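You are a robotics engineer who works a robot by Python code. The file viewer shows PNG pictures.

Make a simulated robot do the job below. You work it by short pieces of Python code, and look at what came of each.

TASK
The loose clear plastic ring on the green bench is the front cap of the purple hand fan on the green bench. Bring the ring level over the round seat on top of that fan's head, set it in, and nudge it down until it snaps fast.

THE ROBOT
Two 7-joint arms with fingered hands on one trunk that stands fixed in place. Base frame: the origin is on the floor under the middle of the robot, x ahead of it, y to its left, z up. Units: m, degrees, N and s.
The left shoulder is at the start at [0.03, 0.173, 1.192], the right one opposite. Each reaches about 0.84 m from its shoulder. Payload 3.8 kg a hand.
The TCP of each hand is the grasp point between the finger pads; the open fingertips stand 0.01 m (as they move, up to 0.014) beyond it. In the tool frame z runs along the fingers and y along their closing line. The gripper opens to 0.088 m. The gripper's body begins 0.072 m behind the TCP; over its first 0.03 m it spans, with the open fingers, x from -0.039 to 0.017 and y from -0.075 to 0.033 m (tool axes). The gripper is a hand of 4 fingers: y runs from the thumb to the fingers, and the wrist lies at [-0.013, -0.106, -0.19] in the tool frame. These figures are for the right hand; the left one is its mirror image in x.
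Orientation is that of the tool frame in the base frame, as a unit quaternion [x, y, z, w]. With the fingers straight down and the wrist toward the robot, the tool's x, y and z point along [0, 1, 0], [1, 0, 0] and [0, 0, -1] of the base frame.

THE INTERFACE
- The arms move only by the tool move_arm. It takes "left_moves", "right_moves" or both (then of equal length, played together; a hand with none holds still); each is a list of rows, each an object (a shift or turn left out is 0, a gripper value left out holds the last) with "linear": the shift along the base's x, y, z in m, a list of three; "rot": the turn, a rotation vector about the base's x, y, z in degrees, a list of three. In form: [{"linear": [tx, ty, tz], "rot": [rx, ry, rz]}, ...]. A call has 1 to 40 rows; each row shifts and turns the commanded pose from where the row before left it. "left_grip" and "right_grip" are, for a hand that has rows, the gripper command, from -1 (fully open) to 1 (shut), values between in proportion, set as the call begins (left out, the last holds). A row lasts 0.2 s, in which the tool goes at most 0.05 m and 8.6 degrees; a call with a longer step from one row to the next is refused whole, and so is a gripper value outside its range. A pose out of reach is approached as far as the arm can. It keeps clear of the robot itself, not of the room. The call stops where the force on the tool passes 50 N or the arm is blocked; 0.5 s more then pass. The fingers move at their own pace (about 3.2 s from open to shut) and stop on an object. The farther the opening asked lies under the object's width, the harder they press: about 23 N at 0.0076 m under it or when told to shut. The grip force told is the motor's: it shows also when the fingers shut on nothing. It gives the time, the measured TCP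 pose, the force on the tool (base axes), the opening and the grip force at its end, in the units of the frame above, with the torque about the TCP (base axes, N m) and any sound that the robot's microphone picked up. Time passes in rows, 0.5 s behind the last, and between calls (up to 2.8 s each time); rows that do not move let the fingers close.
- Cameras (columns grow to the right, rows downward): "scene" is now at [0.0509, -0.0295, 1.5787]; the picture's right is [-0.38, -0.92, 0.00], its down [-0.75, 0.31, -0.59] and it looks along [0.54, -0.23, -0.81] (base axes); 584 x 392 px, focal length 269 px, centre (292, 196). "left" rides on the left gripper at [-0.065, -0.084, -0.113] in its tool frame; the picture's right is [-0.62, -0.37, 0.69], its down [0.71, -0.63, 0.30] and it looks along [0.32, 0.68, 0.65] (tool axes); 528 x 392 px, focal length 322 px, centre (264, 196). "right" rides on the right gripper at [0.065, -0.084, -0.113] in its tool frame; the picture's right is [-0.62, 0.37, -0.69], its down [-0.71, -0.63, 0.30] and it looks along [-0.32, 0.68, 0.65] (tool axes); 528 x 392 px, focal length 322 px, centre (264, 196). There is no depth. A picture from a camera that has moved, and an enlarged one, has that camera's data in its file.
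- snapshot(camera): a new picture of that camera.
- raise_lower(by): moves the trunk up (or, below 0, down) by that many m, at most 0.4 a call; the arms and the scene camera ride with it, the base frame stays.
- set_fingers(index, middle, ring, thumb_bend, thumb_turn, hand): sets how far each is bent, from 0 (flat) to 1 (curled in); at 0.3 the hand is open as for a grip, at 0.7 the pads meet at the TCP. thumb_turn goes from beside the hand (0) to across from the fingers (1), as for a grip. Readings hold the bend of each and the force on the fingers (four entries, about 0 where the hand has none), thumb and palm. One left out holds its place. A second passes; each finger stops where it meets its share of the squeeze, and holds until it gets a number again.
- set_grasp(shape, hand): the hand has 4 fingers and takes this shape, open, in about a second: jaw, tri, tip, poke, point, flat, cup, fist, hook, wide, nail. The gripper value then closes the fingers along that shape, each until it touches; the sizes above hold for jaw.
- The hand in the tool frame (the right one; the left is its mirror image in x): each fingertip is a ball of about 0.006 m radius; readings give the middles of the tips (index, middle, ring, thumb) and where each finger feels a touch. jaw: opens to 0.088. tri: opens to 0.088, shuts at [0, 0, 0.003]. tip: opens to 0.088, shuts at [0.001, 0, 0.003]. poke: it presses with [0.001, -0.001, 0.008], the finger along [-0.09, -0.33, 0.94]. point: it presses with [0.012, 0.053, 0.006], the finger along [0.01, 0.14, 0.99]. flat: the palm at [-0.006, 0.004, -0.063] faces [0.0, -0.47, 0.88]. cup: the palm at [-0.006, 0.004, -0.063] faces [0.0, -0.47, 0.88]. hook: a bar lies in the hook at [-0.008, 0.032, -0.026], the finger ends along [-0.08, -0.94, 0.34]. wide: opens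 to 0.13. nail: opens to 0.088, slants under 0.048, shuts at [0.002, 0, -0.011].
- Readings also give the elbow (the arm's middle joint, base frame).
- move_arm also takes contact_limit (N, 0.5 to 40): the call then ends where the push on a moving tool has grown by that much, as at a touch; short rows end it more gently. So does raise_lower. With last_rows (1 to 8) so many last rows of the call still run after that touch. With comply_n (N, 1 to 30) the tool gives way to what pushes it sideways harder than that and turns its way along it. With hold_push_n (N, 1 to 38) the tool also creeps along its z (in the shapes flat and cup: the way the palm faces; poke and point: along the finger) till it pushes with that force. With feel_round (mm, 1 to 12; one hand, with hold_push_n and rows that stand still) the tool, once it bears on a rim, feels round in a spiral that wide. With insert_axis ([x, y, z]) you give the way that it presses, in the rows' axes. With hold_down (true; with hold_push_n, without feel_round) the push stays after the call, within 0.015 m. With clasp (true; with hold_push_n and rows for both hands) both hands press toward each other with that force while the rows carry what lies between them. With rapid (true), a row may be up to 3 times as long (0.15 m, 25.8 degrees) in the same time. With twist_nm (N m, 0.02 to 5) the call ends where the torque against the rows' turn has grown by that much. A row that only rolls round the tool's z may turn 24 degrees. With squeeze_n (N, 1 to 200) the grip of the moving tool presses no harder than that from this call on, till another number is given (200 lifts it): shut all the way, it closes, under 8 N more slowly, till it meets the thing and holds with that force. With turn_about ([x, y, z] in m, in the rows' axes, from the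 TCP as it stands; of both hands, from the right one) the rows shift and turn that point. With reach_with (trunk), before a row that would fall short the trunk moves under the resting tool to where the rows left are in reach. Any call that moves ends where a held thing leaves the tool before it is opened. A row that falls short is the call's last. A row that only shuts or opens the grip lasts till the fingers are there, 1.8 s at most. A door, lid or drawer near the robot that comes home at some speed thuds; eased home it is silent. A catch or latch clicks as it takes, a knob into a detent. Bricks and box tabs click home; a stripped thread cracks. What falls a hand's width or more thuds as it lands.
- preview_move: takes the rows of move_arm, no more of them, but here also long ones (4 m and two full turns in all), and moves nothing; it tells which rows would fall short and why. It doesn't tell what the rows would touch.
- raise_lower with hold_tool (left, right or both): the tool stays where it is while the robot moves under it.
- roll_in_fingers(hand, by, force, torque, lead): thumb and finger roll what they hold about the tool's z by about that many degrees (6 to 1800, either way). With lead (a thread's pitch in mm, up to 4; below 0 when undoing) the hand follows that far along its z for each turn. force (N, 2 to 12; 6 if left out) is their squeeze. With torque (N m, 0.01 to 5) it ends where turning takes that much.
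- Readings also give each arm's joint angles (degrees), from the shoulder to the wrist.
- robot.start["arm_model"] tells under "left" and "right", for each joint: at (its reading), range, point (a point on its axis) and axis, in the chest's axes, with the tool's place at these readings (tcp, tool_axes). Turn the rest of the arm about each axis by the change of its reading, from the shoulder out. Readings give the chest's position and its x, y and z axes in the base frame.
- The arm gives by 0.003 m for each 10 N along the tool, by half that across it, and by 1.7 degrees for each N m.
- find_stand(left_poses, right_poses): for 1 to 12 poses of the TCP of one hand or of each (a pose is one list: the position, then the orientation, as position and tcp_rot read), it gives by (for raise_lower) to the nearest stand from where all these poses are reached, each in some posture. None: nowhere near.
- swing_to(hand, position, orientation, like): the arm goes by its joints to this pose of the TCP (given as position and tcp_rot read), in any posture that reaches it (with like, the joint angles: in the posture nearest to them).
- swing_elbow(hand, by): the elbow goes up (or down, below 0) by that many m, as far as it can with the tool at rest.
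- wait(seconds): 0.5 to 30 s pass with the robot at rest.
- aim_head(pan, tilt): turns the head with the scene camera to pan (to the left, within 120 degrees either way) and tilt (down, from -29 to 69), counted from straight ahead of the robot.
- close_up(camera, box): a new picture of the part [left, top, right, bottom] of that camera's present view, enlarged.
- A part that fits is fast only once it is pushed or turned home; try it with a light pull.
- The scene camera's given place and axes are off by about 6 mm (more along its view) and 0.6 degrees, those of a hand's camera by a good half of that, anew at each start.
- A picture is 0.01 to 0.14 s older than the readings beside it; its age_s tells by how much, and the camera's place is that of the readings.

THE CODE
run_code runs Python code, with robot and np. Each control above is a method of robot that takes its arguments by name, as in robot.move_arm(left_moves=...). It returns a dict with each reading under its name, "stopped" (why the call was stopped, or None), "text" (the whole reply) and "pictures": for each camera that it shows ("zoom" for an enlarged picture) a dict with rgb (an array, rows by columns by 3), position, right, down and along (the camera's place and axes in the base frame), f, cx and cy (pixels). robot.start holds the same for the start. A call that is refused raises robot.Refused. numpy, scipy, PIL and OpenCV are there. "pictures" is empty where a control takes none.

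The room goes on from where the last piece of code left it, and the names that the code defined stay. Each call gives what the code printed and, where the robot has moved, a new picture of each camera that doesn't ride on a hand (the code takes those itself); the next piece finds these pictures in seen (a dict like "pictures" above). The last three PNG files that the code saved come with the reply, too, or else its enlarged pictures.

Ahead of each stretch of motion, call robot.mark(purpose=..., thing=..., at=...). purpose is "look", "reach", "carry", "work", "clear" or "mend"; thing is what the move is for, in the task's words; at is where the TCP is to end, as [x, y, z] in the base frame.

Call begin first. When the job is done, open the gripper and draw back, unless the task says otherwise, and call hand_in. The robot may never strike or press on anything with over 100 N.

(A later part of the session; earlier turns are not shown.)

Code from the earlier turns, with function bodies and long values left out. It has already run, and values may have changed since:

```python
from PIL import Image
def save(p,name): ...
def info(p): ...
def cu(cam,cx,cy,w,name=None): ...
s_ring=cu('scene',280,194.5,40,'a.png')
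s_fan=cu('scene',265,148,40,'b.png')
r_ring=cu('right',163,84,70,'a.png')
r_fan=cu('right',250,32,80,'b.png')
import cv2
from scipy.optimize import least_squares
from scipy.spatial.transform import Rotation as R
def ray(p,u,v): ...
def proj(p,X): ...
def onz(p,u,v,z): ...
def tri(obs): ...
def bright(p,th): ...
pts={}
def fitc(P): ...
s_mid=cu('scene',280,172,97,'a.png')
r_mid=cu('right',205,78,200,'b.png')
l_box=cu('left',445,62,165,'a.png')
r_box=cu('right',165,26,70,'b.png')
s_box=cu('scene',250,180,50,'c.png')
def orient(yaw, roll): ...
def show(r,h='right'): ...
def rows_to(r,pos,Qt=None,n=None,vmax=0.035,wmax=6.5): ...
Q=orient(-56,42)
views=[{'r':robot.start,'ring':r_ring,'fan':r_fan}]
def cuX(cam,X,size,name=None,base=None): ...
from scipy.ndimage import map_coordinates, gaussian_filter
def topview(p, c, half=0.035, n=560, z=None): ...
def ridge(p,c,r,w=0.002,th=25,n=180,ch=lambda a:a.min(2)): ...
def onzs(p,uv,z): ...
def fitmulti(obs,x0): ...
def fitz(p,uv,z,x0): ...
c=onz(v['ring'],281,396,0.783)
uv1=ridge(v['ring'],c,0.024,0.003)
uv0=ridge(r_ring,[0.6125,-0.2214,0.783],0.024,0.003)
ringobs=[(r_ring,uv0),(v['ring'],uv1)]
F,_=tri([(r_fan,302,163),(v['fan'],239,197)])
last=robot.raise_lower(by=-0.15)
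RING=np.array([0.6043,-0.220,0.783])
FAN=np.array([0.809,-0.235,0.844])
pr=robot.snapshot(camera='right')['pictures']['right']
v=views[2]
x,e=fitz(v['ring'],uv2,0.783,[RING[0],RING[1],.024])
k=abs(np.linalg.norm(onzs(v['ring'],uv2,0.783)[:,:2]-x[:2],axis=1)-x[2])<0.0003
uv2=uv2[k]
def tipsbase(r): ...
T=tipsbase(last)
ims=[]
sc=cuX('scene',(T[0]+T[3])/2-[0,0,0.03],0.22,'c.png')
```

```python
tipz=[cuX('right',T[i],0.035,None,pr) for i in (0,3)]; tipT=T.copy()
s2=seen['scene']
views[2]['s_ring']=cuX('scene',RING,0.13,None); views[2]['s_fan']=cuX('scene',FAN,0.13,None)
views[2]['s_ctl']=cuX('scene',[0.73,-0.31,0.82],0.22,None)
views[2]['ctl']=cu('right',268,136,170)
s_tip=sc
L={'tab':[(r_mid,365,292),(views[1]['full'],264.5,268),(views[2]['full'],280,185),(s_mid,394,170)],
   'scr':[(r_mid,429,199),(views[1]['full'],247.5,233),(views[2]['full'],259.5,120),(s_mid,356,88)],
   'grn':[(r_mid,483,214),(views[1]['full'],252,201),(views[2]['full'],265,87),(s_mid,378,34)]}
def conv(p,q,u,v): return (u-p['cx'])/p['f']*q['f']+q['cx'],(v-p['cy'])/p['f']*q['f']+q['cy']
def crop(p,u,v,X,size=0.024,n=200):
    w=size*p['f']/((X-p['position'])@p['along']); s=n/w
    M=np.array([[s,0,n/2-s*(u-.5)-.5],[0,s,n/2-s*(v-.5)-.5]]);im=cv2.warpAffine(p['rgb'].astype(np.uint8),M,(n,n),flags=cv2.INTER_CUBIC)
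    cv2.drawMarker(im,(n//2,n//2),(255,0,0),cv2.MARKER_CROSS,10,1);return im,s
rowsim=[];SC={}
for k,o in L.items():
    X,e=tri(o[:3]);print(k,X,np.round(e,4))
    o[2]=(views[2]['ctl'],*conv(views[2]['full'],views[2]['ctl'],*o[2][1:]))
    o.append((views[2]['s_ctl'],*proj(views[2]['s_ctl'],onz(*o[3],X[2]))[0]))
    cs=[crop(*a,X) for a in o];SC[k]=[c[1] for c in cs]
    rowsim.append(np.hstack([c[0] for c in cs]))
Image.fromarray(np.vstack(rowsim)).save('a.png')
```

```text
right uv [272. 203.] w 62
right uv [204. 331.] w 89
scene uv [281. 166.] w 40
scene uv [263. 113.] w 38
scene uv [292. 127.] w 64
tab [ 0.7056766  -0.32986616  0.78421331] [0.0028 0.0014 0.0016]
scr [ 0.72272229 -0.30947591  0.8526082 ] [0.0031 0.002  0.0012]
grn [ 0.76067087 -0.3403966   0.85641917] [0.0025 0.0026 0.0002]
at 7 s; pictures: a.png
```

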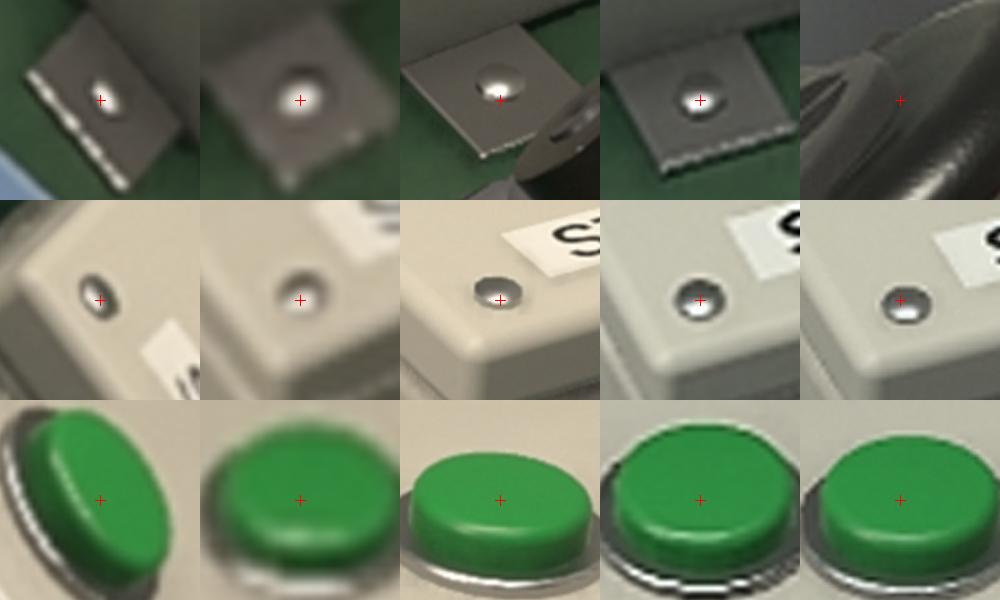

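```python
cor={'tab':[(8,-6),(1,-9),(0,-17),(1,-5),None],'scr':[(-1,-3),(2,-6),(-2,-7),(0,-1),(6,5)],'grn':[(10,-10),(11,-16),(3,-8),(5,-20),(10,-14)]}
keys=['r0','r1','r2','s0','s2']
PO=[] # point obs: name,viewkey,pic,u,v,sigma(m)
for k,o in L.items():
    for a,c,s,vk in zip(o,cor[k],SC[k],keys):
        if c: PO.append((k,vk,a[0],a[1]+c[0]/s,a[2]+c[1]/s,0.0003))
PO+=[('b1','l0',l_box,378,236,.0005),('b1','r0',r_box,222,237,.0005),('b1','s0',s_box,386,273,.0005),
     ('b2','l0',l_box,362,139,.0005),('b2','r0',r_box,358,80,.0005),('b2','s0',s_box,387,176,.0005),('b1','r2',views[2]['full'],102,296,.001)]
PO+=[('disc','r0',r_fan,315,151,.0003),('disc','r1',views[1]['fan'],238.5,181.5,.0003),('disc','r2',views[2]['fan'],257.5,171.5,.0003),('disc','s0',s_fan,289.5,150,.0004)]
CO=[] # circle obs: name,viewkey,pic,uv
def circ_obs(p,c,r,w,th,ch=lambda a:a.min(2),it=3):
    c=np.array(c,float)
    for i in range(it):
        uv=ridge(p,c,r,w,th=th,ch=ch);x,e=fitz(p,uv,c[2],[c[0],c[1],r]);c[:2]=x[:2];r=x[2]
    k=abs(np.linalg.norm(onzs(p,uv,c[2])[:,:2]-x[:2],axis=1)-x[2])<max(0.00015,3*e/1000)
    print('  circ',k.sum(),x.round(5),round(e,3));return uv[k],c,r
for vk,(p,uv) in zip(['r0','r1','r2'],ringobs): CO.append(('ring',vk,p,uv))
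CO.append(('ring','s0',s_ring,circ_obs(s_ring,onz(s_ring,*pts['sc'],0.783),0.0236,0.002,30)[0]))
CO.append(('ring','s2',views[2]['s_ring'],circ_obs(views[2]['s_ring'],onz(sc,282,299,0.783),0.0236,0.002,30)[0]))
blue=lambda a:a[:,:,2]
ims=[]
for vk,p,uvc in (('r0',r_fan,(301,163)),('r1',views[1]['fan'],(238.5,196)),('r2',views[2]['fan'],(258.5,195)),('s0',s_fan,(289.5,163))):
    uv,c,r=circ_obs(p,onz(p,*uvc,0.843),0.0229,0.0017,20,blue); CO.append(('wall',vk,p,uv))
    im=p['rgb'].astype(np.uint8)[:,:528].copy()
    for u in uv: cv2.circle(im,(int(u[0]),int(u[1])),1,(255,0,0),-1)
    ims.append(im)
Image.fromarray(np.vstack([np.hstack(ims[:2]),np.hstack(ims[2:])])).save('a.png')
FO=[('r2',tipz[0],328,225,tipT[0],.0008),('r2',tipz[1],300,240,tipT[3],.0012)]
def corr(p,m,d=None):
    A=np.array([p['right'],p['down'],p['along']]).T; U,_,Vt=np.linalg.svd(A);A=U@Vt
    pos=p['position']+A@m[:3]/1000; A=A@R.from_rotvec(m[3:],degrees=True).as_matrix()
    if d is not None: pos=pos+d[:3]/1000; A=R.from_rotvec(d[3:],degrees=True).as_matrix()@A
    q=dict(p);q.update(position=pos,right=A[:,0],down=A[:,1],along=A[:,2]);return q
init={'ring':np.array([604,-220,785,24.]),'wall':np.array([810,-235,843,22.9])}
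def BA(verbose=True):
    P={}
    for c in 'rsl': P['m'+c]=np.zeros(6)
    for vk in sorted({o[1] for o in PO+CO}): P['v'+vk]=np.zeros(6)
    for nm in sorted({o[0] for o in PO}): P['p'+nm]=tri([o[2:5] for o in PO if o[0]==nm])[0]*1000
    for nm in sorted({o[0] for o in CO}): P['c'+nm]=init[nm].copy()
    idx={};n=0
    for k,v in P.items(): idx[k]=slice(n,n+len(v));n+=len(v)
    def f(x):
        g=lambda k:x[idx[k]];res=[]
        res+=[g('mr')/[3,3,3,.3,.3,.3],g('ml')/[3,3,3,.3,.3,.3],g('ms')/[5,5,8,.5,.5,.5]]
        res+=[g(k)/[.5,.5,.5,.1,.1,.1] for k in P if k[0]=='v']
        for nm,vk,p,u,v,s in PO:
            q=corr(p,g('m'+vk[0]),g('v'+vk));X=g('p'+nm)/1000
            res.append((proj(q,X)[0]-[u,v])/q['f']*((X-q['position'])@q['along'])/s)
        for vk,p,u,v,X,s in FO:
            q=corr(p,g('m'+vk[0]))
            res.append((proj(q,X)[0]-[u,v])/q['f']*((X-q['position'])@q['along'])/s)
        for nm,vk,p,uv in CO:
            q=corr(p,g('m'+vk[0]),g('v'+vk));c=g('c'+nm)/1000
            res.append((np.linalg.norm(onzs(q,uv,c[2])[:,:2]-c[:2],axis=1)-c[3])/0.0003)
        return np.concatenate(res)
    s=least_squares(f,np.concatenate(list(P.values())),loss='soft_l1',f_scale=2)
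    sd=np.sqrt(np.diag(np.linalg.inv(s.jac.T@s.jac)))
    out={k:s.x[idx[k]] for k in P}
    if verbose:
        print('cost',s.cost)
        for k in P: print(k,out[k].round(2),sd[idx[k]].round(2))
    return out
np.set_printoptions(suppress=True,linewidth=160)
B=BA()
```

```text
circ 172 [ 0.60492 -0.21344  0.02353] 0.05
  circ 168 [ 0.60517 -0.21455  0.02348] 0.069
  circ 118 [ 0.81728 -0.23755  0.02335] 0.285
  circ 165 [ 0.81132 -0.23409  0.02357] 0.222
  circ 107 [ 0.81144 -0.23509  0.02295] 0.17
  circ 171 [ 0.80635 -0.22867  0.02332] 0.233
cost 245.53191443388255
mr [-1.25 -2.54  3.54 -0.5  -0.18 -0.37] [0.93 0.86 2.35 0.13 0.13 0.13]
ms [ 4.44 -8.04  1.86 -0.29  0.11 -0.67] [2.12 1.7  3.21 0.12 0.14 0.15]
ml [ 4.59  1.21 -1.98 -0.02  0.39  0.13] [2.9  2.22 2.84 0.26 0.32 0.29]
vl0 [-0.09 -0.06 -0.05 -0.01  0.03 -0.02] [0.5 0.5 0.5 0.1 0.1 0.1]
vr0 [0.42 0.05 1.28 0.38 0.11 0.27] [0.54 0.48 0.8  0.13 0.1  0.1 ]
vr1 [ 0.8  -0.25 -0.86 -0.03  0.36 -0.26] [0.66 0.45 0.57 0.08 0.14 0.09]
vr2 [-3.21  0.32 -0.12 -0.06  0.12 -0.05] [0.85 0.43 0.46 0.09 0.11 0.08]
vs0 [ 0.95 -0.19  0.15 -0.02  0.04  0.04] [0.68 0.49 0.49 0.08 0.08 0.08]
vs2 [-0.86  0.12 -0.12  0.   -0.03 -0.02] [0.65 0.49 0.49 0.08 0.08 0.08]
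pb1 [ 672.11 -156.11  781.46] [2.11 1.19 2.63]
pb2 [ 667.08 -160.31  834.  ] [2.05 1.19 2.42]
pdisc [ 808.93 -234.14  844.79] [2.25 1.25 2.34]
pgrn [ 757.8  -337.94  855.57] [2.05 1.22 2.3 ]
pscr [ 720.75 -307.27  850.6 ] [1.94 1.15 2.3 ]
ptab [ 703.63 -327.75  783.84] [1.94 1.16 2.43]
cring [ 602.89 -219.56  786.96   23.31] [1.69 1.06 2.37 0.09]
cwall [ 809.39 -234.1   839.45   23.14] [2.17 1.24 2.31 0.09]
at 7 s; pictures: a.png
```

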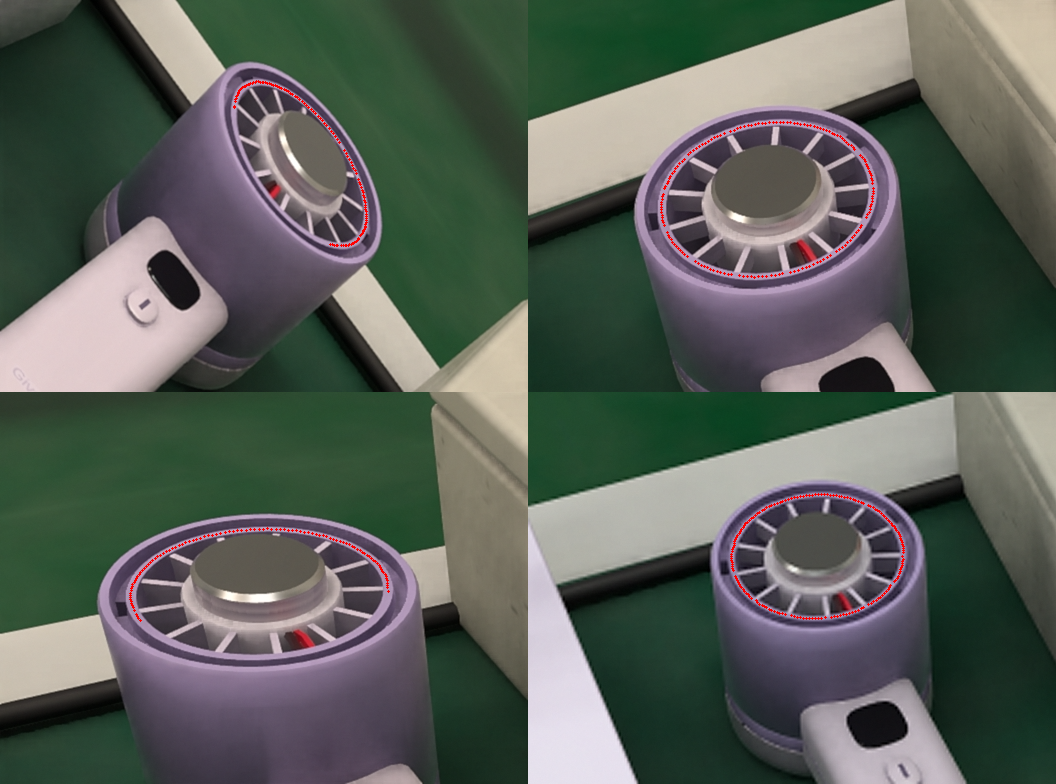

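```python
def rays(p,uv): return np.array(p['along'])+np.outer((uv[:,0]-p['cx'])/p['f'],p['right'])+np.outer((uv[:,1]-p['cy'])/p['f'],p['down'])
def nrm(c):
    n=np.array([np.tan(np.radians(c[4])),np.tan(np.radians(c[5])),1.]);return n/np.linalg.norm(n)
def cres(q,uv,c):
    # c: x,y,z,r (mm), normal lean toward x, y (deg)
    n=nrm(c);d=rays(q,uv);C=c[:3]/1000
    P=q['position']+d*(((C-q['position'])@n)/(d@n))[:,None]
    return np.linalg.norm(P-C,axis=1)*1000-c[3]
init={'ring':np.array([604,-220,785,24.,0,0]),'wall':np.array([810,-235,843,22.9,0,0])}
tiltsd={'ring':0.2}
def BA(verbose=True):
    P={}
    for c in 'rsl': P['m'+c]=np.zeros(6)
    for vk in sorted({o[1] for o in PO+CO}): P['v'+vk]=np.zeros(6)
    for nm in sorted({o[0] for o in PO}): P['p'+nm]=tri([o[2:5] for o in PO if o[0]==nm])[0]*1000
    for nm in sorted({o[0] for o in CO}): P['c'+nm]=init[nm].copy()
    idx={};n=0
    for k,v in P.items(): idx[k]=slice(n,n+len(v));n+=len(v)
    def f(x,rep=False):
        g=lambda k:x[idx[k]];res=[]
        res+=[g('mr')/[3,3,3,.3,.3,.3],g('ml')/[3,3,3,.3,.3,.3],g('ms')/[5,5,8,.5,.5,.5]]
        res+=[g(k)/[.5,.5,.5,.1,.1,.1] for k in P if k[0]=='v']
        res+=[g(k)[4:]/tiltsd.get(k[1:],20) for k in P if k[0]=='c']
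        for nm,vk,p,u,v,s in PO:
            q=corr(p,g('m'+vk[0]),g('v'+vk));X=g('p'+nm)/1000
            res.append((proj(q,X)[0]-[u,v])/q['f']*((X-q['position'])@q['along'])/s)
            if rep and abs(res[-1]).max()>1.5: print('  pt',nm,vk,res[-1].round(1))
        for vk,p,u,v,X,s in FO:
            q=corr(p,g('m'+vk[0]))
            res.append((proj(q,X)[0]-[u,v])/q['f']*((X-q['position'])@q['along'])/s)
            if rep: print('  tip',vk,res[-1].round(1))
        for nm,vk,p,uv in CO:
            q=corr(p,g('m'+vk[0]),g('v'+vk))
            res.append(cres(q,uv,g('c'+nm))/0.3)
            if rep: print('  circ',nm,vk,round(np.sqrt(np.mean(res[-1]**2))*.3,3))
        return np.concatenate(res)
    s=least_squares(f,np.concatenate(list(P.values())),loss='soft_l1',f_scale=2)
    sd=np.sqrt(np.diag(np.linalg.inv(s.jac.T@s.jac)))
    out={k:s.x[idx[k]] for k in P}
    if verbose:
        print('cost',s.cost); f(s.x,True)
        for k in P: print(k,out[k].round(2),sd[idx[k]].round(2))
    return out
B=BA()
```

```text
cost 37.22764102649641
  pt grn r0 [ 1.5 -0.7]
  tip r2 [-1. -0.]
  tip r2 [ 0.5 -0.1]
  circ ring r0 0.065
  circ ring r1 0.095
  circ ring r2 0.069
  circ ring s0 0.052
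  circ ring s2 0.055
  circ wall r0 0.062
  circ wall r1 0.051
  circ wall r2 0.045
  circ wall s0 0.076
mr [-3.03 -1.1   2.31  0.24 -0.11  0.18] [0.69 0.75 2.11 0.11 0.11 0.16]
ms [ 3.43  0.66 -3.6   0.43 -0.04 -0.32] [2.01 1.87 2.88 0.14 0.14 0.18]
ml [ 1.3  -0.22 -0.63  0.05  0.12  0.  ] [2.32 2.14 2.61 0.26 0.25 0.28]
vl0 [-0.02 -0.03 -0.01 -0.01  0.01 -0.01] [0.5 0.5 0.5 0.1 0.1 0.1]
vr0 [-0.01  0.08  0.26 -0.02 -0.04 -0.02] [0.48 0.47 0.48 0.08 0.08 0.07]
vr1 [ 0.3  -0.18 -0.4  -0.01  0.02 -0.07] [0.41 0.44 0.44 0.08 0.08 0.07]
vr2 [-0.24  0.15  0.12  0.02 -0.05  0.1 ] [0.42 0.42 0.44 0.08 0.08 0.07]
vs0 [-0.01 -0.08  0.03 -0.03  0.    0.02] [0.45 0.48 0.48 0.08 0.07 0.08]
vs2 [-0.01  0.05 -0.02  0.01 -0.01 -0.01] [0.45 0.48 0.48 0.08 0.07 0.08]
pb1 [ 678.78 -154.39  782.66] [1.71 1.1  2.28]
pb2 [ 673.36 -158.67  835.3 ] [1.68 1.09 2.09]
pdisc [ 816.12 -233.7   848.17] [1.67 1.1  2.02]
pgrn [ 764.35 -338.5   857.92] [1.54 1.05 1.94]
pscr [ 727.03 -307.33  852.37] [1.47 1.01 1.93]
ptab [ 710.91 -328.02  784.47] [1.47 1.04 2.01]
cring [ 609.19 -218.23  786.5    23.7     0.01   -0.06] [1.32 1.02 1.93 0.06 0.12 0.14]
cwall [ 816.88 -233.73  842.43   23.18   -2.28   -0.08] [1.55 1.09 1.98 0.07 0.13 0.14]
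at 7 s; pictures: none, as the robot has not moved
```

```python
RING=B['cring'][:3]/1000;FAN=B['cwall'][:3]/1000
yh=Q.apply([0,1,0]); ax=np.cross(yh,[0,0,1])
Qg=R.from_rotvec(ax*1.2,degrees=True)*Q
off=np.array([0.0002,-0.0003,0.005])
G=np.array([RING[0],RING[1],0.787])-Qg.apply(off); print(G,Qg.apply([0,1,0]))
robot.mark(purpose='reach',thing='clear plastic ring',at=G.tolist())
last=robot.move_arm(right_moves=rows_to(last,G+[0,0,0.018],Qg,n=6),right_grip=-0.35); show(last); print(tipsbase(last))
pr=robot.snapshot(camera='right')['pictures']['right']; save(pr,'r.png'); pc=corr(pr,B['mr'])
views.append({'r':last,'full':pr,'ring':cuX('right',RING,0.10,'a.png',pc),'fan':cuX('right',FAN,0.10,None,pc)})
sc=cuX('scene',RING,0.15,'c.png'); views[-1]['s_ring']=sc
```

```text
[ 0.60641408 -0.22036874  0.7905874 ] [ 0.55907026 -0.82885575  0.02094242]
stopped None; time_s 8.6; 
  right_position [0.6054, -0.2201, 0.8085]
  right_tcp_rot [0.892, 0.276, 0.344, -0.097]
  right_force [-0.2, 0.5, -0.2]
  right_ft_torque [0.0, -0.01, -0.02]
  right_width 0.0628
  right_grip_force 0.1
  right_shape tip
  right_bend [0.42, 0.93, 0.95, 0.42, 0.99]
  right_finger forces [0.0, 0.1, 0.0, 0.0, 0.0, 0.1]
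  right_fingertips [[-0.0008, 0.036, 0.0041], [-0.0066, -0.0024, -0.0384], [-0.0213, -0.0057, -0.047], [0.0004, -0.037, 0.0024]]
  right_joint angles [25.4, 52.0, 20.1, 109.6, 26.8, -47.9, 6.8]
  right_elbow [0.2817, -0.3324, 1.1672]
  right joints allow a turn about the tool's z of [310.0, -360.0]
  chest position [0.0005, -0.0007, 1.0414]
[[ 0.6273456  -0.24878733  0.80552042]
 [ 0.57850741 -0.23486395  0.83263907]
 [ 0.56286327 -0.24151121  0.82917284]
 [ 0.58629322 -0.18839418  0.8063571 ]]
right uv [248. 281.] w 194
right uv [127.  29.] w 129
scene uv [280. 165.] w 47
at 9 s; pictures: scene, r.png, a.png, c.png
```

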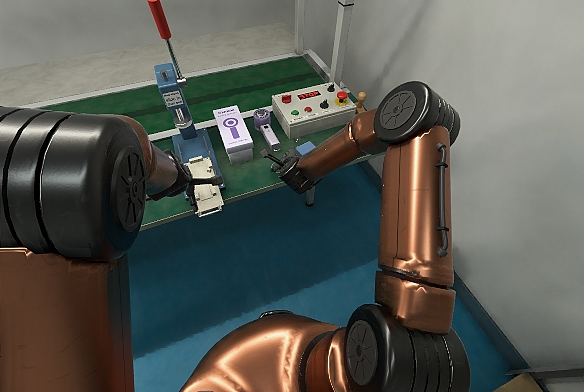

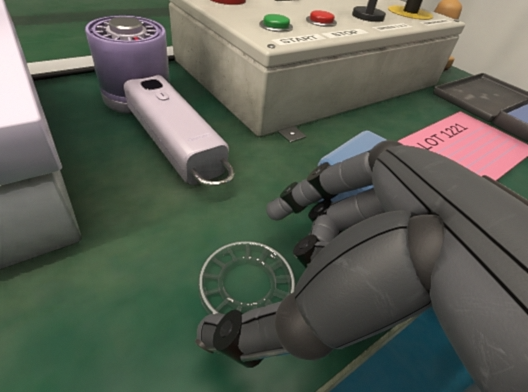

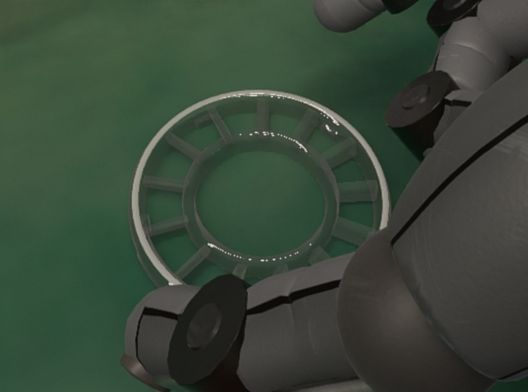

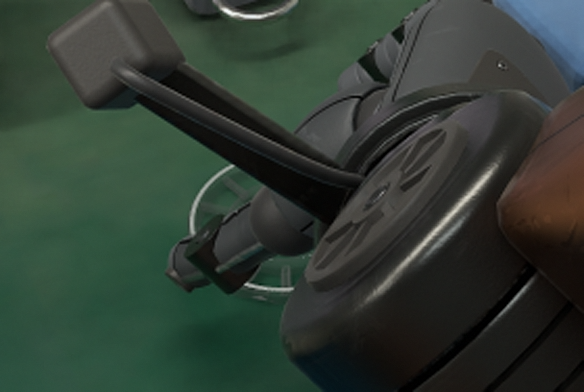

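```python
v=views[-1]
def addc(nm,vk,p,c,r,w,th,ch=lambda a:a.min(2)):
    uv,c,r=circ_obs(corr(p,B['m'+vk[0]]),c,r,w,th,ch); CO.append((nm,vk,p,uv)); return uv
addc('ring','r3',v['ring'],RING,0.0237,0.002,45)
ims=[];cand={}
for nm in ('tab','scr','grn','disc'):
    X=B['p'+nm]/1000; p=cuX('right',X,0.06,None,pc); u=proj(corr(p,B['mr']),X)[0]
    im,s=crop(p,*u,X,size=0.03,n=250); ims.append(im); cand[nm]=(p,u,s)
Image.fromarray(np.hstack(ims)).save('a.png')
def tipview(r,name,size=0.035):
    T=tipsbase(r);ims=[];ps=[]
    for i in (0,3):
        p0=cuX('right',T[i],size,None,pc);p=corr(p0,B['mr']); im=p['rgb'].astype(np.uint8).copy();ps.append(p0)
        d=T[i]-p['position'];d/=np.linalg.norm(d);a=np.cross(d,[0,0,1]);a/=np.linalg.norm(a);b=np.cross(d,a)
        for t in np.linspace(0,6.28,40):
            u=proj(p,T[i]+0.006*(a*np.cos(t)+b*np.sin(t)))[0];cv2.circle(im,(int(u[0]),int(u[1])),1,(255,0,0),-1)
        ims.append(im)
    Image.fromarray(np.hstack(ims)).save(name);return ps,T
ps,T=tipview(last,'b.png')
Image.fromarray(topview(corr(v['ring'],B['mr']),RING,n=700)).save('c.png')
```

```text
circ 114 [ 0.61005 -0.21834  0.02371] 0.033
right uv [293. 133.] w 70
right uv [272.  47.] w 85
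right uv [278.  19.] w 75
right uv [126.  22.] w 79
right uv [280. 212.] w 64
right uv [219. 333.] w 90
at 9 s; pictures: a.png, b.png, c.png
```

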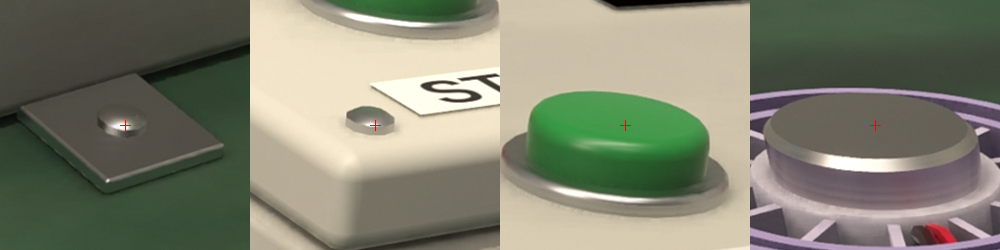

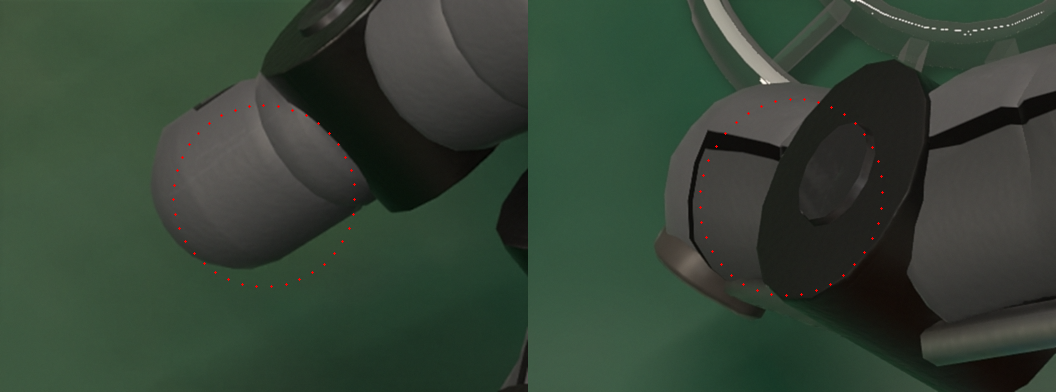

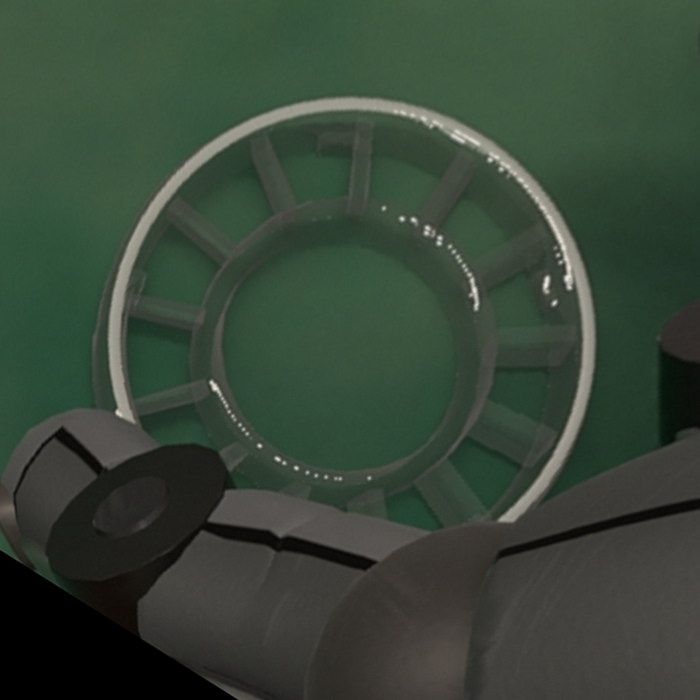

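```python
for nm,c in {'tab':(-3,-4),'scr':(-4,-5),'grn':(-6,-5),'disc':(-5,-1)}.items():
    p,u,s=cand[nm];PO.append((nm,'r3',p,u[0]+c[0]/s,u[1]+c[1]/s,.0003))
FO+=[('r3',ps[0],240,180,T[0],.0008),('r3',ps[1],242,190,T[3],.0012)]
B=BA()
RING=B['cring'][:3]/1000;FAN=B['cwall'][:3]/1000
def truepose(r,pic,vk):
    # TCP pose with this view's reading noise taken out
    d=B['v'+vk];dR=R.from_rotvec(d[3:],degrees=True)
    return pic['position']+d[:3]/1000+dR.apply(np.array(r['right_position'])-pic['position']),dR*R.from_quat(r['right_tcp_rot'])
tp,tq=truepose(last,pr,'r3');print(tp,last['right_position'])
off=np.array([0.0001,-0.0004,0.0042]);print('mid',tp+tq.apply(off),'ring',RING)
```

```text
cost 41.6716280083091
  tip r2 [-1.8 -0.4]
  tip r2 [-0.1 -0.4]
  tip r3 [1.1 0.9]
  tip r3 [0.6 0. ]
  circ ring r0 0.066
  circ ring r1 0.095
  circ ring r2 0.07
  circ ring s0 0.053
  circ ring s2 0.054
  circ wall r0 0.062
  circ wall r1 0.051
  circ wall r2 0.045
  circ wall s0 0.076
  circ ring r3 0.042
mr [-2.33 -0.73  2.19  0.26 -0.11  0.14] [0.56 0.63 1.84 0.11 0.1  0.15]
ms [ 4.22  0.68 -3.36  0.44 -0.05 -0.37] [1.95 1.81 2.55 0.13 0.14 0.17]
ml [ 1.56 -0.33 -0.86  0.06  0.14  0.01] [2.33 2.12 2.62 0.26 0.26 0.28]
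vl0 [-0.03 -0.04 -0.01 -0.01  0.01 -0.01] [0.5 0.5 0.5 0.1 0.1 0.1]
vr0 [-0.07  0.11  0.13 -0.02 -0.02 -0.01] [0.47 0.46 0.46 0.08 0.08 0.07]
vr1 [ 0.5  -0.17 -0.37 -0.01  0.   -0.05] [0.41 0.43 0.42 0.07 0.07 0.06]
vr2 [ 0.05  0.12  0.2   0.01 -0.06  0.12] [0.35 0.36 0.38 0.08 0.07 0.06]
vr3 [-0.41  0.01  0.03  0.01 -0.   -0.04] [0.38 0.36 0.4  0.08 0.08 0.07]
vs0 [-0.01 -0.07  0.03 -0.03  0.    0.02] [0.45 0.48 0.48 0.08 0.07 0.08]
vs2 [-0.02  0.04 -0.02  0.01 -0.01 -0.01] [0.45 0.48 0.48 0.08 0.07 0.08]
pb1 [ 678.31 -154.83  782.87] [1.52 0.92 2.03]
pb2 [ 672.9  -159.09  835.5 ] [1.49 0.92 1.85]
pdisc [ 815.93 -233.98  848.11] [1.39 0.94 1.72]
pgrn [ 763.99 -338.73  858.17] [1.3  0.91 1.66]
pscr [ 726.6  -307.62  852.65] [1.23 0.87 1.65]
ptab [ 710.52 -328.37  784.73] [1.24 0.9  1.71]
cring [ 608.81 -218.69  786.73   23.69    0.02   -0.06] [1.1  0.86 1.65 0.06 0.11 0.13]
cwall [ 816.44 -234.01  842.59   23.17   -2.27   -0.06] [1.29 0.93 1.7  0.05 0.12 0.13]
[ 0.60495646 -0.22011978  0.80852129] [0.6054, -0.2201, 0.8085]
mid [ 0.60714884 -0.21822177  0.80545518] ring [ 0.60880882 -0.2186927   0.78673084]
at 9 s; pictures: none, as the robot has not moved
```

```python
robot.mark(purpose='reach',thing='clear plastic ring',at=[0.6066,-0.2206,0.7905])
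rows=[{'linear':[0.0005,-0.00017,-0.004]}]*3+[{'linear':[0,0,-0.002]}]+[{'linear':[0,0,-0.0008]}]*12
last=robot.move_arm(right_moves=rows,contact_limit=2.5); show(last); print(tipsbase(last)); print(last['text'][:400])
pr=robot.snapshot(camera='right')['pictures']['right']; pc=corr(pr,B['mr'])
views.append({'r':last,'full':pr,'ring':cuX('right',RING,0.11,'a.png',pc)})
```

```text
stopped stopped in row 13 (right hand): the force on the tool changed by as much as was asked; the commanded pose now lies on the row's line, as far along as the tool got; time_s 11.8; 
  right_position [0.6072, -0.2207, 0.7901]
  right_tcp_rot [0.892, 0.276, 0.344, -0.098]
  right_force [1.2, 0.6, 1.3]
  right_ft_torque [0.05, 0.01, 0.0]
  right_width 0.0608
  right_grip_force 0.1
  right_shape tip
  right_bend [0.42, 0.93, 0.95, 0.43, 1.0]
  right_finger forces [0.0, 0.0, 0.0, 0.0, 1.4, 0.0]
  right_fingertips [[-0.0008, 0.036, 0.0041], [-0.0066, -0.0024, -0.0384], [-0.0213, -0.0057, -0.047], [0.0014, -0.0365, 0.0021]]
  right_touch [None, None, None, [-0.0032, -0.0405, 0.0089]]
  right_joint angles [26.0, 54.8, 19.5, 108.0, 24.5, -48.5, 7.9]
  right_elbow [0.2892, -0.3359, 1.1479]
  right joints allow a turn about the tool's z of [310.0, -360.0]
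  chest position [0.0005, -0.0006, 1.0414]
[[ 0.62916368 -0.24936684  0.78705712]
 [ 0.58033092 -0.23552552  0.81422751]
 [ 0.56468944 -0.24217736  0.81075806]
 [ 0.58879318 -0.18910216  0.78892292]]
time_s: 11.8
left_position: [0.5178, 0.045, 0.8862]
left_tcp_rot: [0.708, 0.707, 0.001, 0.0]
left_force: [0.3, -0.4, 0.2]
left_ft_torque: [0.0, -0.02, 0.01]
left_width: 0.0877
left_grip_force: 0.1
left_shape: jaw
left_bend: [0.3, 0.3, 0.3, 0.3, 0.97]
left_finger forces: [0.0, 0.0, 0.0, 0.0, 0.0, 0.0]
left_fingertips: [[-0.0049, 0.0492, 0.0023], [0.0086, 0.0498, 0.0032], [0.0238, 0.051, -0.0004], [
right uv [250. 260.] w 231
at 12 s; pictures: scene, a.png
```

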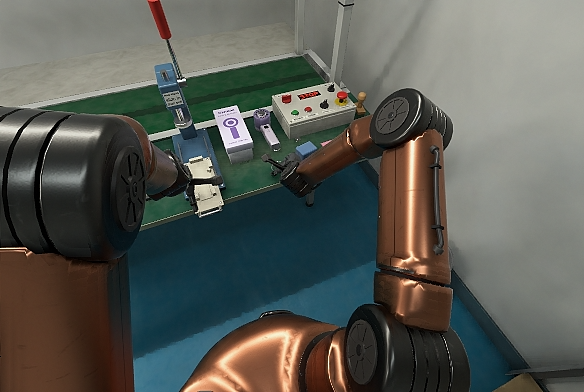

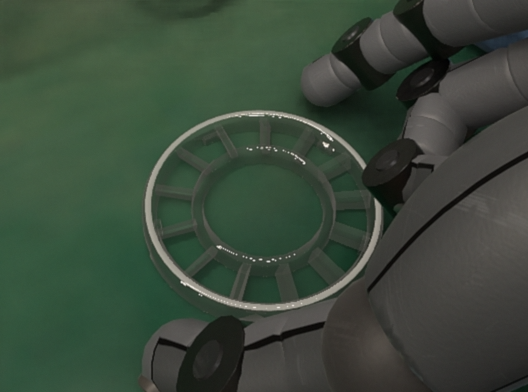

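```python
v=views[-1];p=corr(v['ring'],B['mr'])
uv,c,r=circ_obs(p,RING,0.0237,0.002,45)
ps,T=tipview(last,'b.png')
print(c,r)
```

```text
circ 151 [ 0.60805 -0.21835  0.02377] 0.032
right uv [277. 210.] w 63
right uv [215. 325.] w 89
[ 0.6080521  -0.21835414  0.78673084] 0.02376545221391032
at 12 s; pictures: b.png
```

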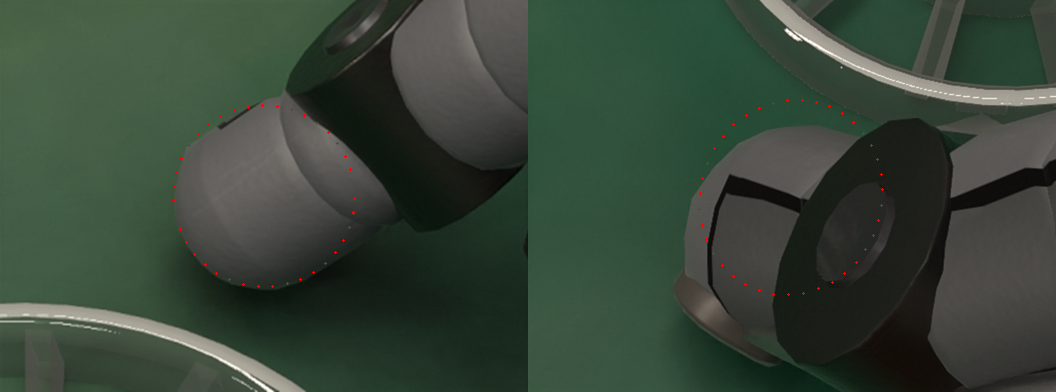

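```python
I=onz(corr(ps[0],B['mr']),262,201,0.7872); Th=onz(corr(ps[1],B['mr']),268,238,0.7880)
print(I,Th); d=(I-Th)[:2];d/=np.linalg.norm(d); m=(I+Th)/2
print('along',(c-m)[:2]@d,'across',(c-m)[:2]@np.array([-d[1],d[0]]),'dist',np.linalg.norm(I-c),np.linalg.norm(Th-c))
Qn=R.from_quat(last['right_tcp_rot']);print(Qn.inv().apply(I-last['right_position']),Qn.inv().apply(Th-last['right_position']))
```

```text
[ 0.62876869 -0.24888122  0.7872    ] [ 0.58651861 -0.1881872   0.788     ]
along 8.556729059634964e-05 across 0.0004381013478940714 dist 0.03689579585985929 0.03708565858681694
[-0.00073945  0.0353787   0.00394976] [-0.00021705 -0.03854545  0.00184736]
at 12 s; pictures: none, as the robot has not moved
```

```python
robot.mark(purpose='reach',thing='clear plastic ring',at=[0.6072,-0.2205,0.7903])
last=robot.move_arm(right_moves=[{'linear':[0.0002,0.00015,0.0002]}]+[{'linear':[0,0,0]}]*5,right_grip=1,squeeze_n=5); show(last); print(tipsbase(last))
def look(X,size=0.11,name='a.png'):
    global pr,pc
    pr=robot.snapshot(camera='right')['pictures']['right']; pc=corr(pr,B['mr'])
    views.append({'r':last,'full':pr,'ring':cuX('right',X,size,name,pc)}); return views[-1]
v=look(RING)
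```

```text
stopped None; time_s 13.9; 
  right_position [0.6073, -0.2225, 0.7909]
  right_tcp_rot [0.892, 0.275, 0.346, -0.096]
  right_force [-0.7, -0.6, 3.9]
  right_mean force [-0.02, -0.24, 3.62]
  right_ft_torque [0.02, -0.01, 0.01]
  right_width 0.0352
  right_grip_force 4.9
  right_shape tip
  right_bend [0.55, 0.99, 1.0, 0.52, 0.99]
  right_finger forces [3.9, 0.1, 0.0, 0.0, 3.8, 0.1]
  right_fingertips [[0.0002, 0.0214, 0.0033], [-0.0073, -0.0028, -0.0467], [-0.0209, -0.0056, -0.0525], [0.0024, -0.0241, 0.002]]
  right_touch [[-0.0034, 0.0236, 0.0075], None, None, [-0.0015, -0.025, 0.0081]]
  right_joint angles [26.0, 54.7, 19.5, 108.1, 24.5, -48.6, 7.9]
  right_elbow [0.2877, -0.3321, 1.1547]
  right joints allow a turn about the tool's z of [310.0, -360.0]
  chest position [0.0003, -0.0006, 1.0414]
[[ 0.62120205 -0.2389919   0.78899203]
 [ 0.57493736 -0.24015205  0.82061674]
 [ 0.56181695 -0.24569108  0.81575731]
 [ 0.59646974 -0.20074769  0.79056475]]
right uv [247. 264.] w 231
at 14 s; pictures: scene, a.png
```

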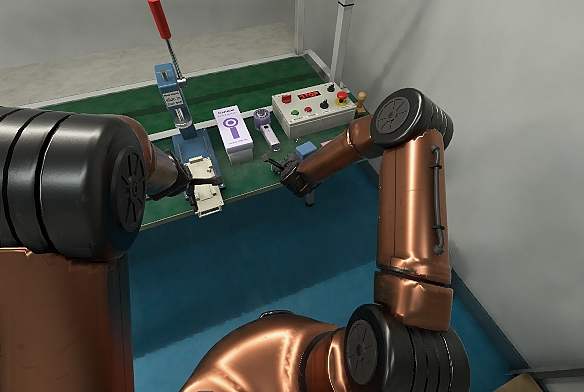

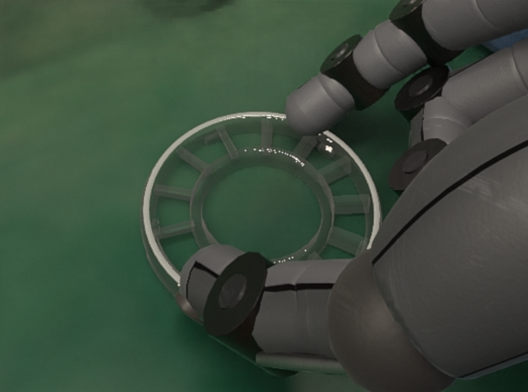

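```python
p=corr(v['ring'],B['mr'])
uv,c,r=circ_obs(p,RING,0.0237,0.002,45)
ps,T=tipview(last,'b.png',0.04)
s=least_squares(lambda x:cres(p,uv,np.r_[x[:3],23.69,x[3:]]),np.r_[RING*1000,0,0],loss='soft_l1',f_scale=0.1);print(s.x)
sc=cuX('scene',RING,0.13,'c.png')
print(last['text'])
# ring height: overlay circles below the rim on the earlier sharp view
p3=corr(views[3]['ring'],B['mr'],B['vr3']);p0=corr(r_ring,B['mr'],B['vr0']);ims=[]
for q in (p0,p3):
    im=cv2.resize(np.clip((q['rgb'].astype(float)-30)*2.2,0,255).astype(np.uint8),None,fx=2,fy=2,interpolation=cv2.INTER_CUBIC)
    a=np.linspace(0,6.28,50)
    for h,col in((0.005,(255,0,0)),):
        for u in proj(q,RING+np.c_[.0246*np.cos(a),.0246*np.sin(a),-h+0*a])*2: cv2.circle(im,(int(u[0]),int(u[1])),1,col,-1)
    ims.append(im[100:720,220:850])
Image.fromarray(np.hstack(ims)).save('a.png')
```

```text
circ 105 [ 0.60769 -0.21778  0.02374] 0.033
right uv [268. 227.] w 77
right uv [228. 298.] w 95
[ 607.52990337 -217.64256366  787.16566379    0.35243274   -0.21969046]
scene uv [280. 165.] w 40
time_s: 13.9
left_position: [0.5177, 0.0449, 0.8863]
left_tcp_rot: [0.708, 0.707, 0.001, 0.0]
left_force: [0.5, -0.8, -0.4]
left_mean force: [-0.04, 0.05, 0.09]
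left_ft_torque: [-0.03, -0.02, 0.0]
left_width: 0.0877
left_grip_force: 0.1
left_shape: jaw
left_bend: [0.3, 0.3, 0.3, 0.3, 0.97]
left_finger forces: [0.0, 0.0, 0.1, 0.0, 0.1, 0.0]
left_fingertips: [[-0.0049, 0.0492, 0.0023], [0.0086, 0.0498, 0.0032], [0.0238, 0.051, -0.0004], [0.0005, -0.0499, 0.0012]]
left_joint angles: [-52.1, 47.1, -44.7, 113.3, 33.2, 0.3, -13.6]
left_elbow: [0.2058, 0.0682, 1.2919]
right_position: [0.6073, -0.2225, 0.7909]
right_tcp_rot: [0.892, 0.275, 0.346, -0.096]
right_force: [-0.7, -0.6, 3.9]
right_mean force: [-0.02, -0.24, 3.62]
right_ft_torque: [0.02, -0.01, 0.01]
right_width: 0.0352
right_grip_force: 4.9
right_shape: tip
right_bend: [0.55, 0.99, 1.0, 0.52, 0.99]
right_finger forces: [3.9, 0.1, 0.0, 0.0, 3.8, 0.1]
right_fingertips: [[0.0002, 0.0214, 0.0033], [-0.0073, -0.0028, -0.0467], [-0.0209, -0.0056, -0.0525], [0.0024, -0.0241, 0.002]]
right_touch: [[-0.0034, 0.0236, 0.0075], -, -, [-0.0015, -0.025, 0.0081]]
right_joint angles: [26.0, 54.7, 19.5, 108.1, 24.5, -48.6, 7.9]
right_elbow: [0.2877, -0.3321, 1.1547]
right joints allow a turn about the tool's z of: [310.0, -360.0]
trunk travel left (down, up): [-0.049, 0.541]
chest position: [0.0003, -0.0006, 1.0414]
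chest axes: [[1.0, 0.0, 0.0], [0.0, 1.0, 0.0], [0.0, 0.0, 1.0]]
head pan, tilt: [-22.6, 54.1]
at 14 s; pictures: b.png, c.png, a.png
```

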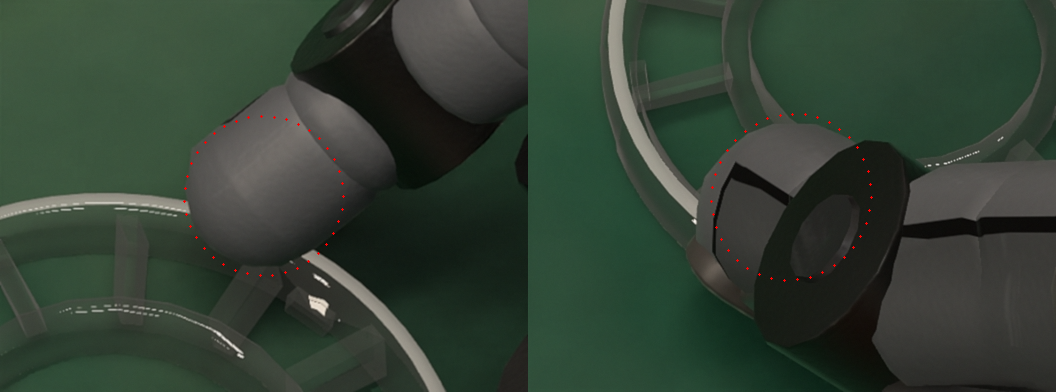

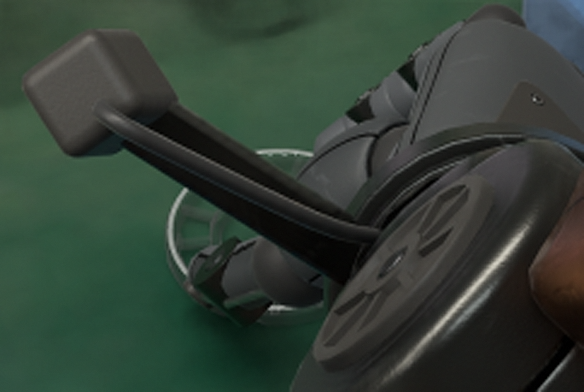

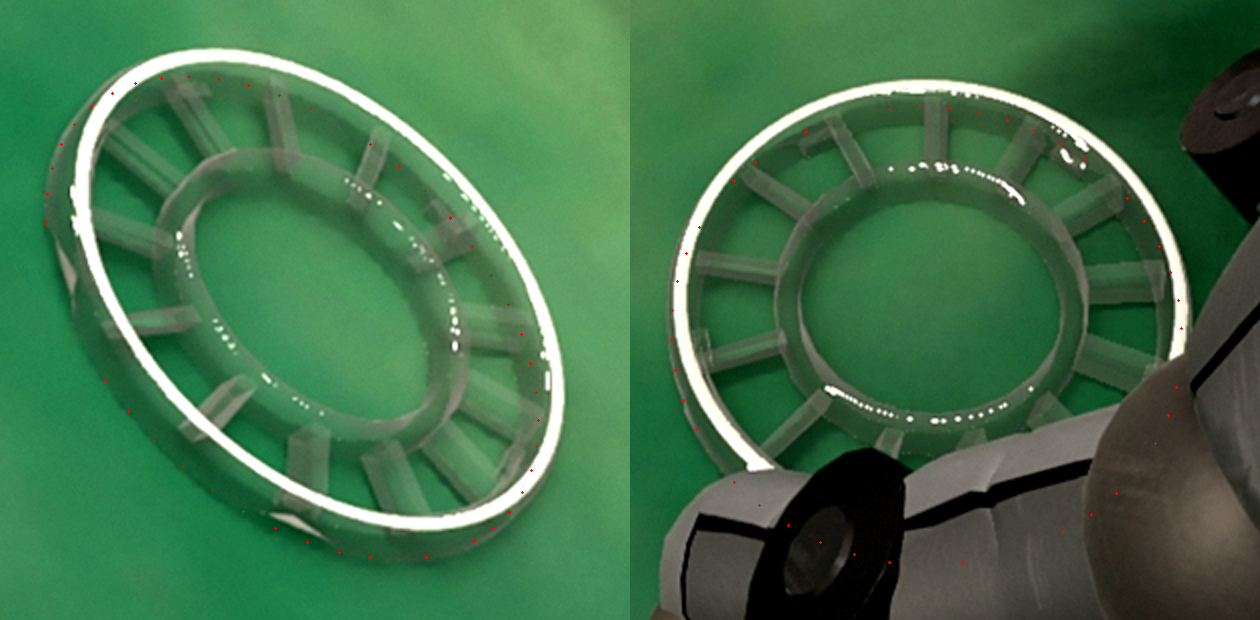

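```python
robot.mark(purpose='carry',thing='clear plastic ring',at=[0.607,-0.221,0.798])
last=robot.move_arm(right_moves=[{'linear':[0,0,0.001]}]*3+[{'linear':[0,0,0.002]}]*2); show(last); print(tipsbase(last))
v=look(RING); p=corr(v['ring'],B['mr'])
uv,c,r=circ_obs(p,RING,0.0237,0.004,45)
s=least_squares(lambda x:cres(p,uv,np.r_[x[:3],23.69,x[3:]]),np.r_[RING*1000,0,0],loss='soft_l1',f_scale=0.1);print(s.x)
sc=cuX('scene',RING,0.13,'c.png')
```

```text
stopped None; time_s 15.2; 
  right_position [0.6078, -0.2216, 0.7957]
  right_tcp_rot [0.891, 0.277, 0.346, -0.097]
  right_force [-0.1, 0.6, 0.3]
  right_ft_torque [-0.03, -0.01, 0.01]
  right_width 0.0339
  right_grip_force 2.4
  right_shape tip
  right_bend [0.55, 0.98, 0.99, 0.53, 1.0]
  right_finger forces [1.4, 0.0, 0.1, 0.0, 1.2, 0.0]
  right_fingertips [[0.0, 0.0226, 0.0026], [-0.0073, -0.0021, -0.0463], [-0.0208, -0.0048, -0.0525], [-0.0001, -0.0233, 0.003]]
  right_touch [[-0.0041, 0.0226, 0.0095], None, None, [-0.0035, -0.026, 0.0084]]
  right_joint angles [25.6, 53.8, 19.6, 108.3, 25.4, -48.0, 7.5]
  right_elbow [0.2873, -0.337, 1.1598]
  right joints allow a turn about the tool's z of [310.0, -360.0]
  chest position [0.0005, -0.0007, 1.0414]
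[[ 0.62193979 -0.23935748  0.7941973 ]
 [ 0.57612487 -0.23985866  0.82510574]
 [ 0.5629254  -0.24564381  0.82060173]
 [ 0.59635959 -0.20126385  0.79296905]]
right uv [247. 271.] w 227
  circ 108 [ 0.6101  -0.21988  0.02431] 0.082
[ 607.80826992 -218.33270707  790.35594447   -1.6113527    -0.34462549]
scene uv [280. 165.] w 40
at 15 s; pictures: scene, a.png, c.png
```

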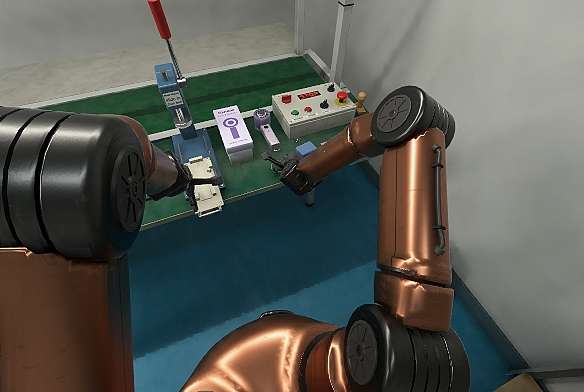

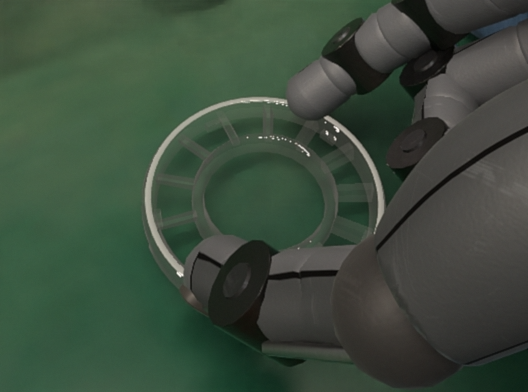

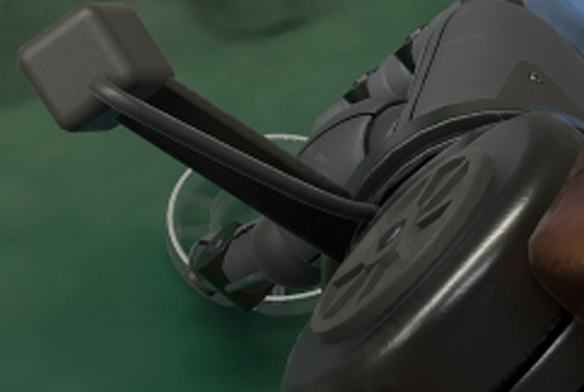

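```python
def ringfit(pic,X0,vk=None,th=40):
    p=corr(pic,B['mr'],B['v'+vk] if vk else None)
    uv,c,r=circ_obs(p,X0,0.0237,0.003,th)
    uv=ridge(p,c,r,0.002,th=th,n=360)
    s=least_squares(lambda x:cres(p,uv,np.r_[x[:3],B['cring'][3],x[3:]]),np.r_[c*1000,0,0],loss='cauchy',f_scale=0.08)
    k=abs(s.fun)<0.15
    return s.x,uv[k],np.std(s.fun[k])
def intool(x,r):
    Qn=R.from_quat(r['right_tcp_rot'])
    return Qn.inv().apply(x[:3]/1000-r['right_position']),Qn.inv().apply(nrm(np.r_[0,0,0,0,x[3:]]))
x,uv,e=ringfit(v['ring'],s.x[:3]/1000);print(x,len(uv),e,intool(x,last))
last=robot.wait(seconds=1.0);show(last)
v=look(x[:3]/1000,0.075)
x,uv,e=ringfit(v['ring'],x[:3]/1000);print(x,len(uv),e,intool(x,last))
```

```text
circ 107 [ 0.60824 -0.2184   0.02365] 0.084
[ 607.601925   -218.24592761  790.54025036   -1.95956465   -0.44397118] 212 0.0317855483367093 (array([-0.00214892, -0.00298437,  0.00493839]), array([ 0.64601636,  0.00605459, -0.76329955]))
stopped None; time_s 16.2; 
  right_position [0.6079, -0.2216, 0.7957]
  right_tcp_rot [0.891, 0.277, 0.346, -0.097]
  right_force [-0.2, 0.2, -0.2]
  right_mean force [-0.01, 0.21, 0.03]
  right_ft_torque [-0.01, -0.01, 0.01]
  right_width 0.0339
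  right_grip_force 3.1
  right_shape tip
  right_bend [0.55, 0.97, 0.99, 0.53, 1.0]
  right_finger forces [1.3, 0.0, 0.0, 0.0, 1.2, 0.0]
  right_fingertips [[0.0, 0.0226, 0.0026], [-0.0076, -0.0033, -0.0445], [-0.0208, -0.0048, -0.0525], [-0.0001, -0.0233, 0.003]]
  right_touch [[-0.0042, 0.0231, 0.0084], None, None, [-0.0039, -0.0263, 0.0085]]
  right_joint angles [25.6, 53.8, 19.6, 108.3, 25.4, -48.1, 7.5]
  right_elbow [0.2873, -0.337, 1.1598]
  chest position [0.0005, -0.0007, 1.0414]
right uv [248. 269.] w 159
  circ 111 [ 0.60815 -0.21835  0.02362] 0.097
[ 607.63802549 -218.28990505  790.54099167   -2.01123477   -0.35438444] 202 0.028741356422299653 (array([-0.00220597, -0.0029838 ,  0.00488583]), array([ 0.64612212,  0.00425498, -0.76322218]))
at 16 s; pictures: scene, a.png
```

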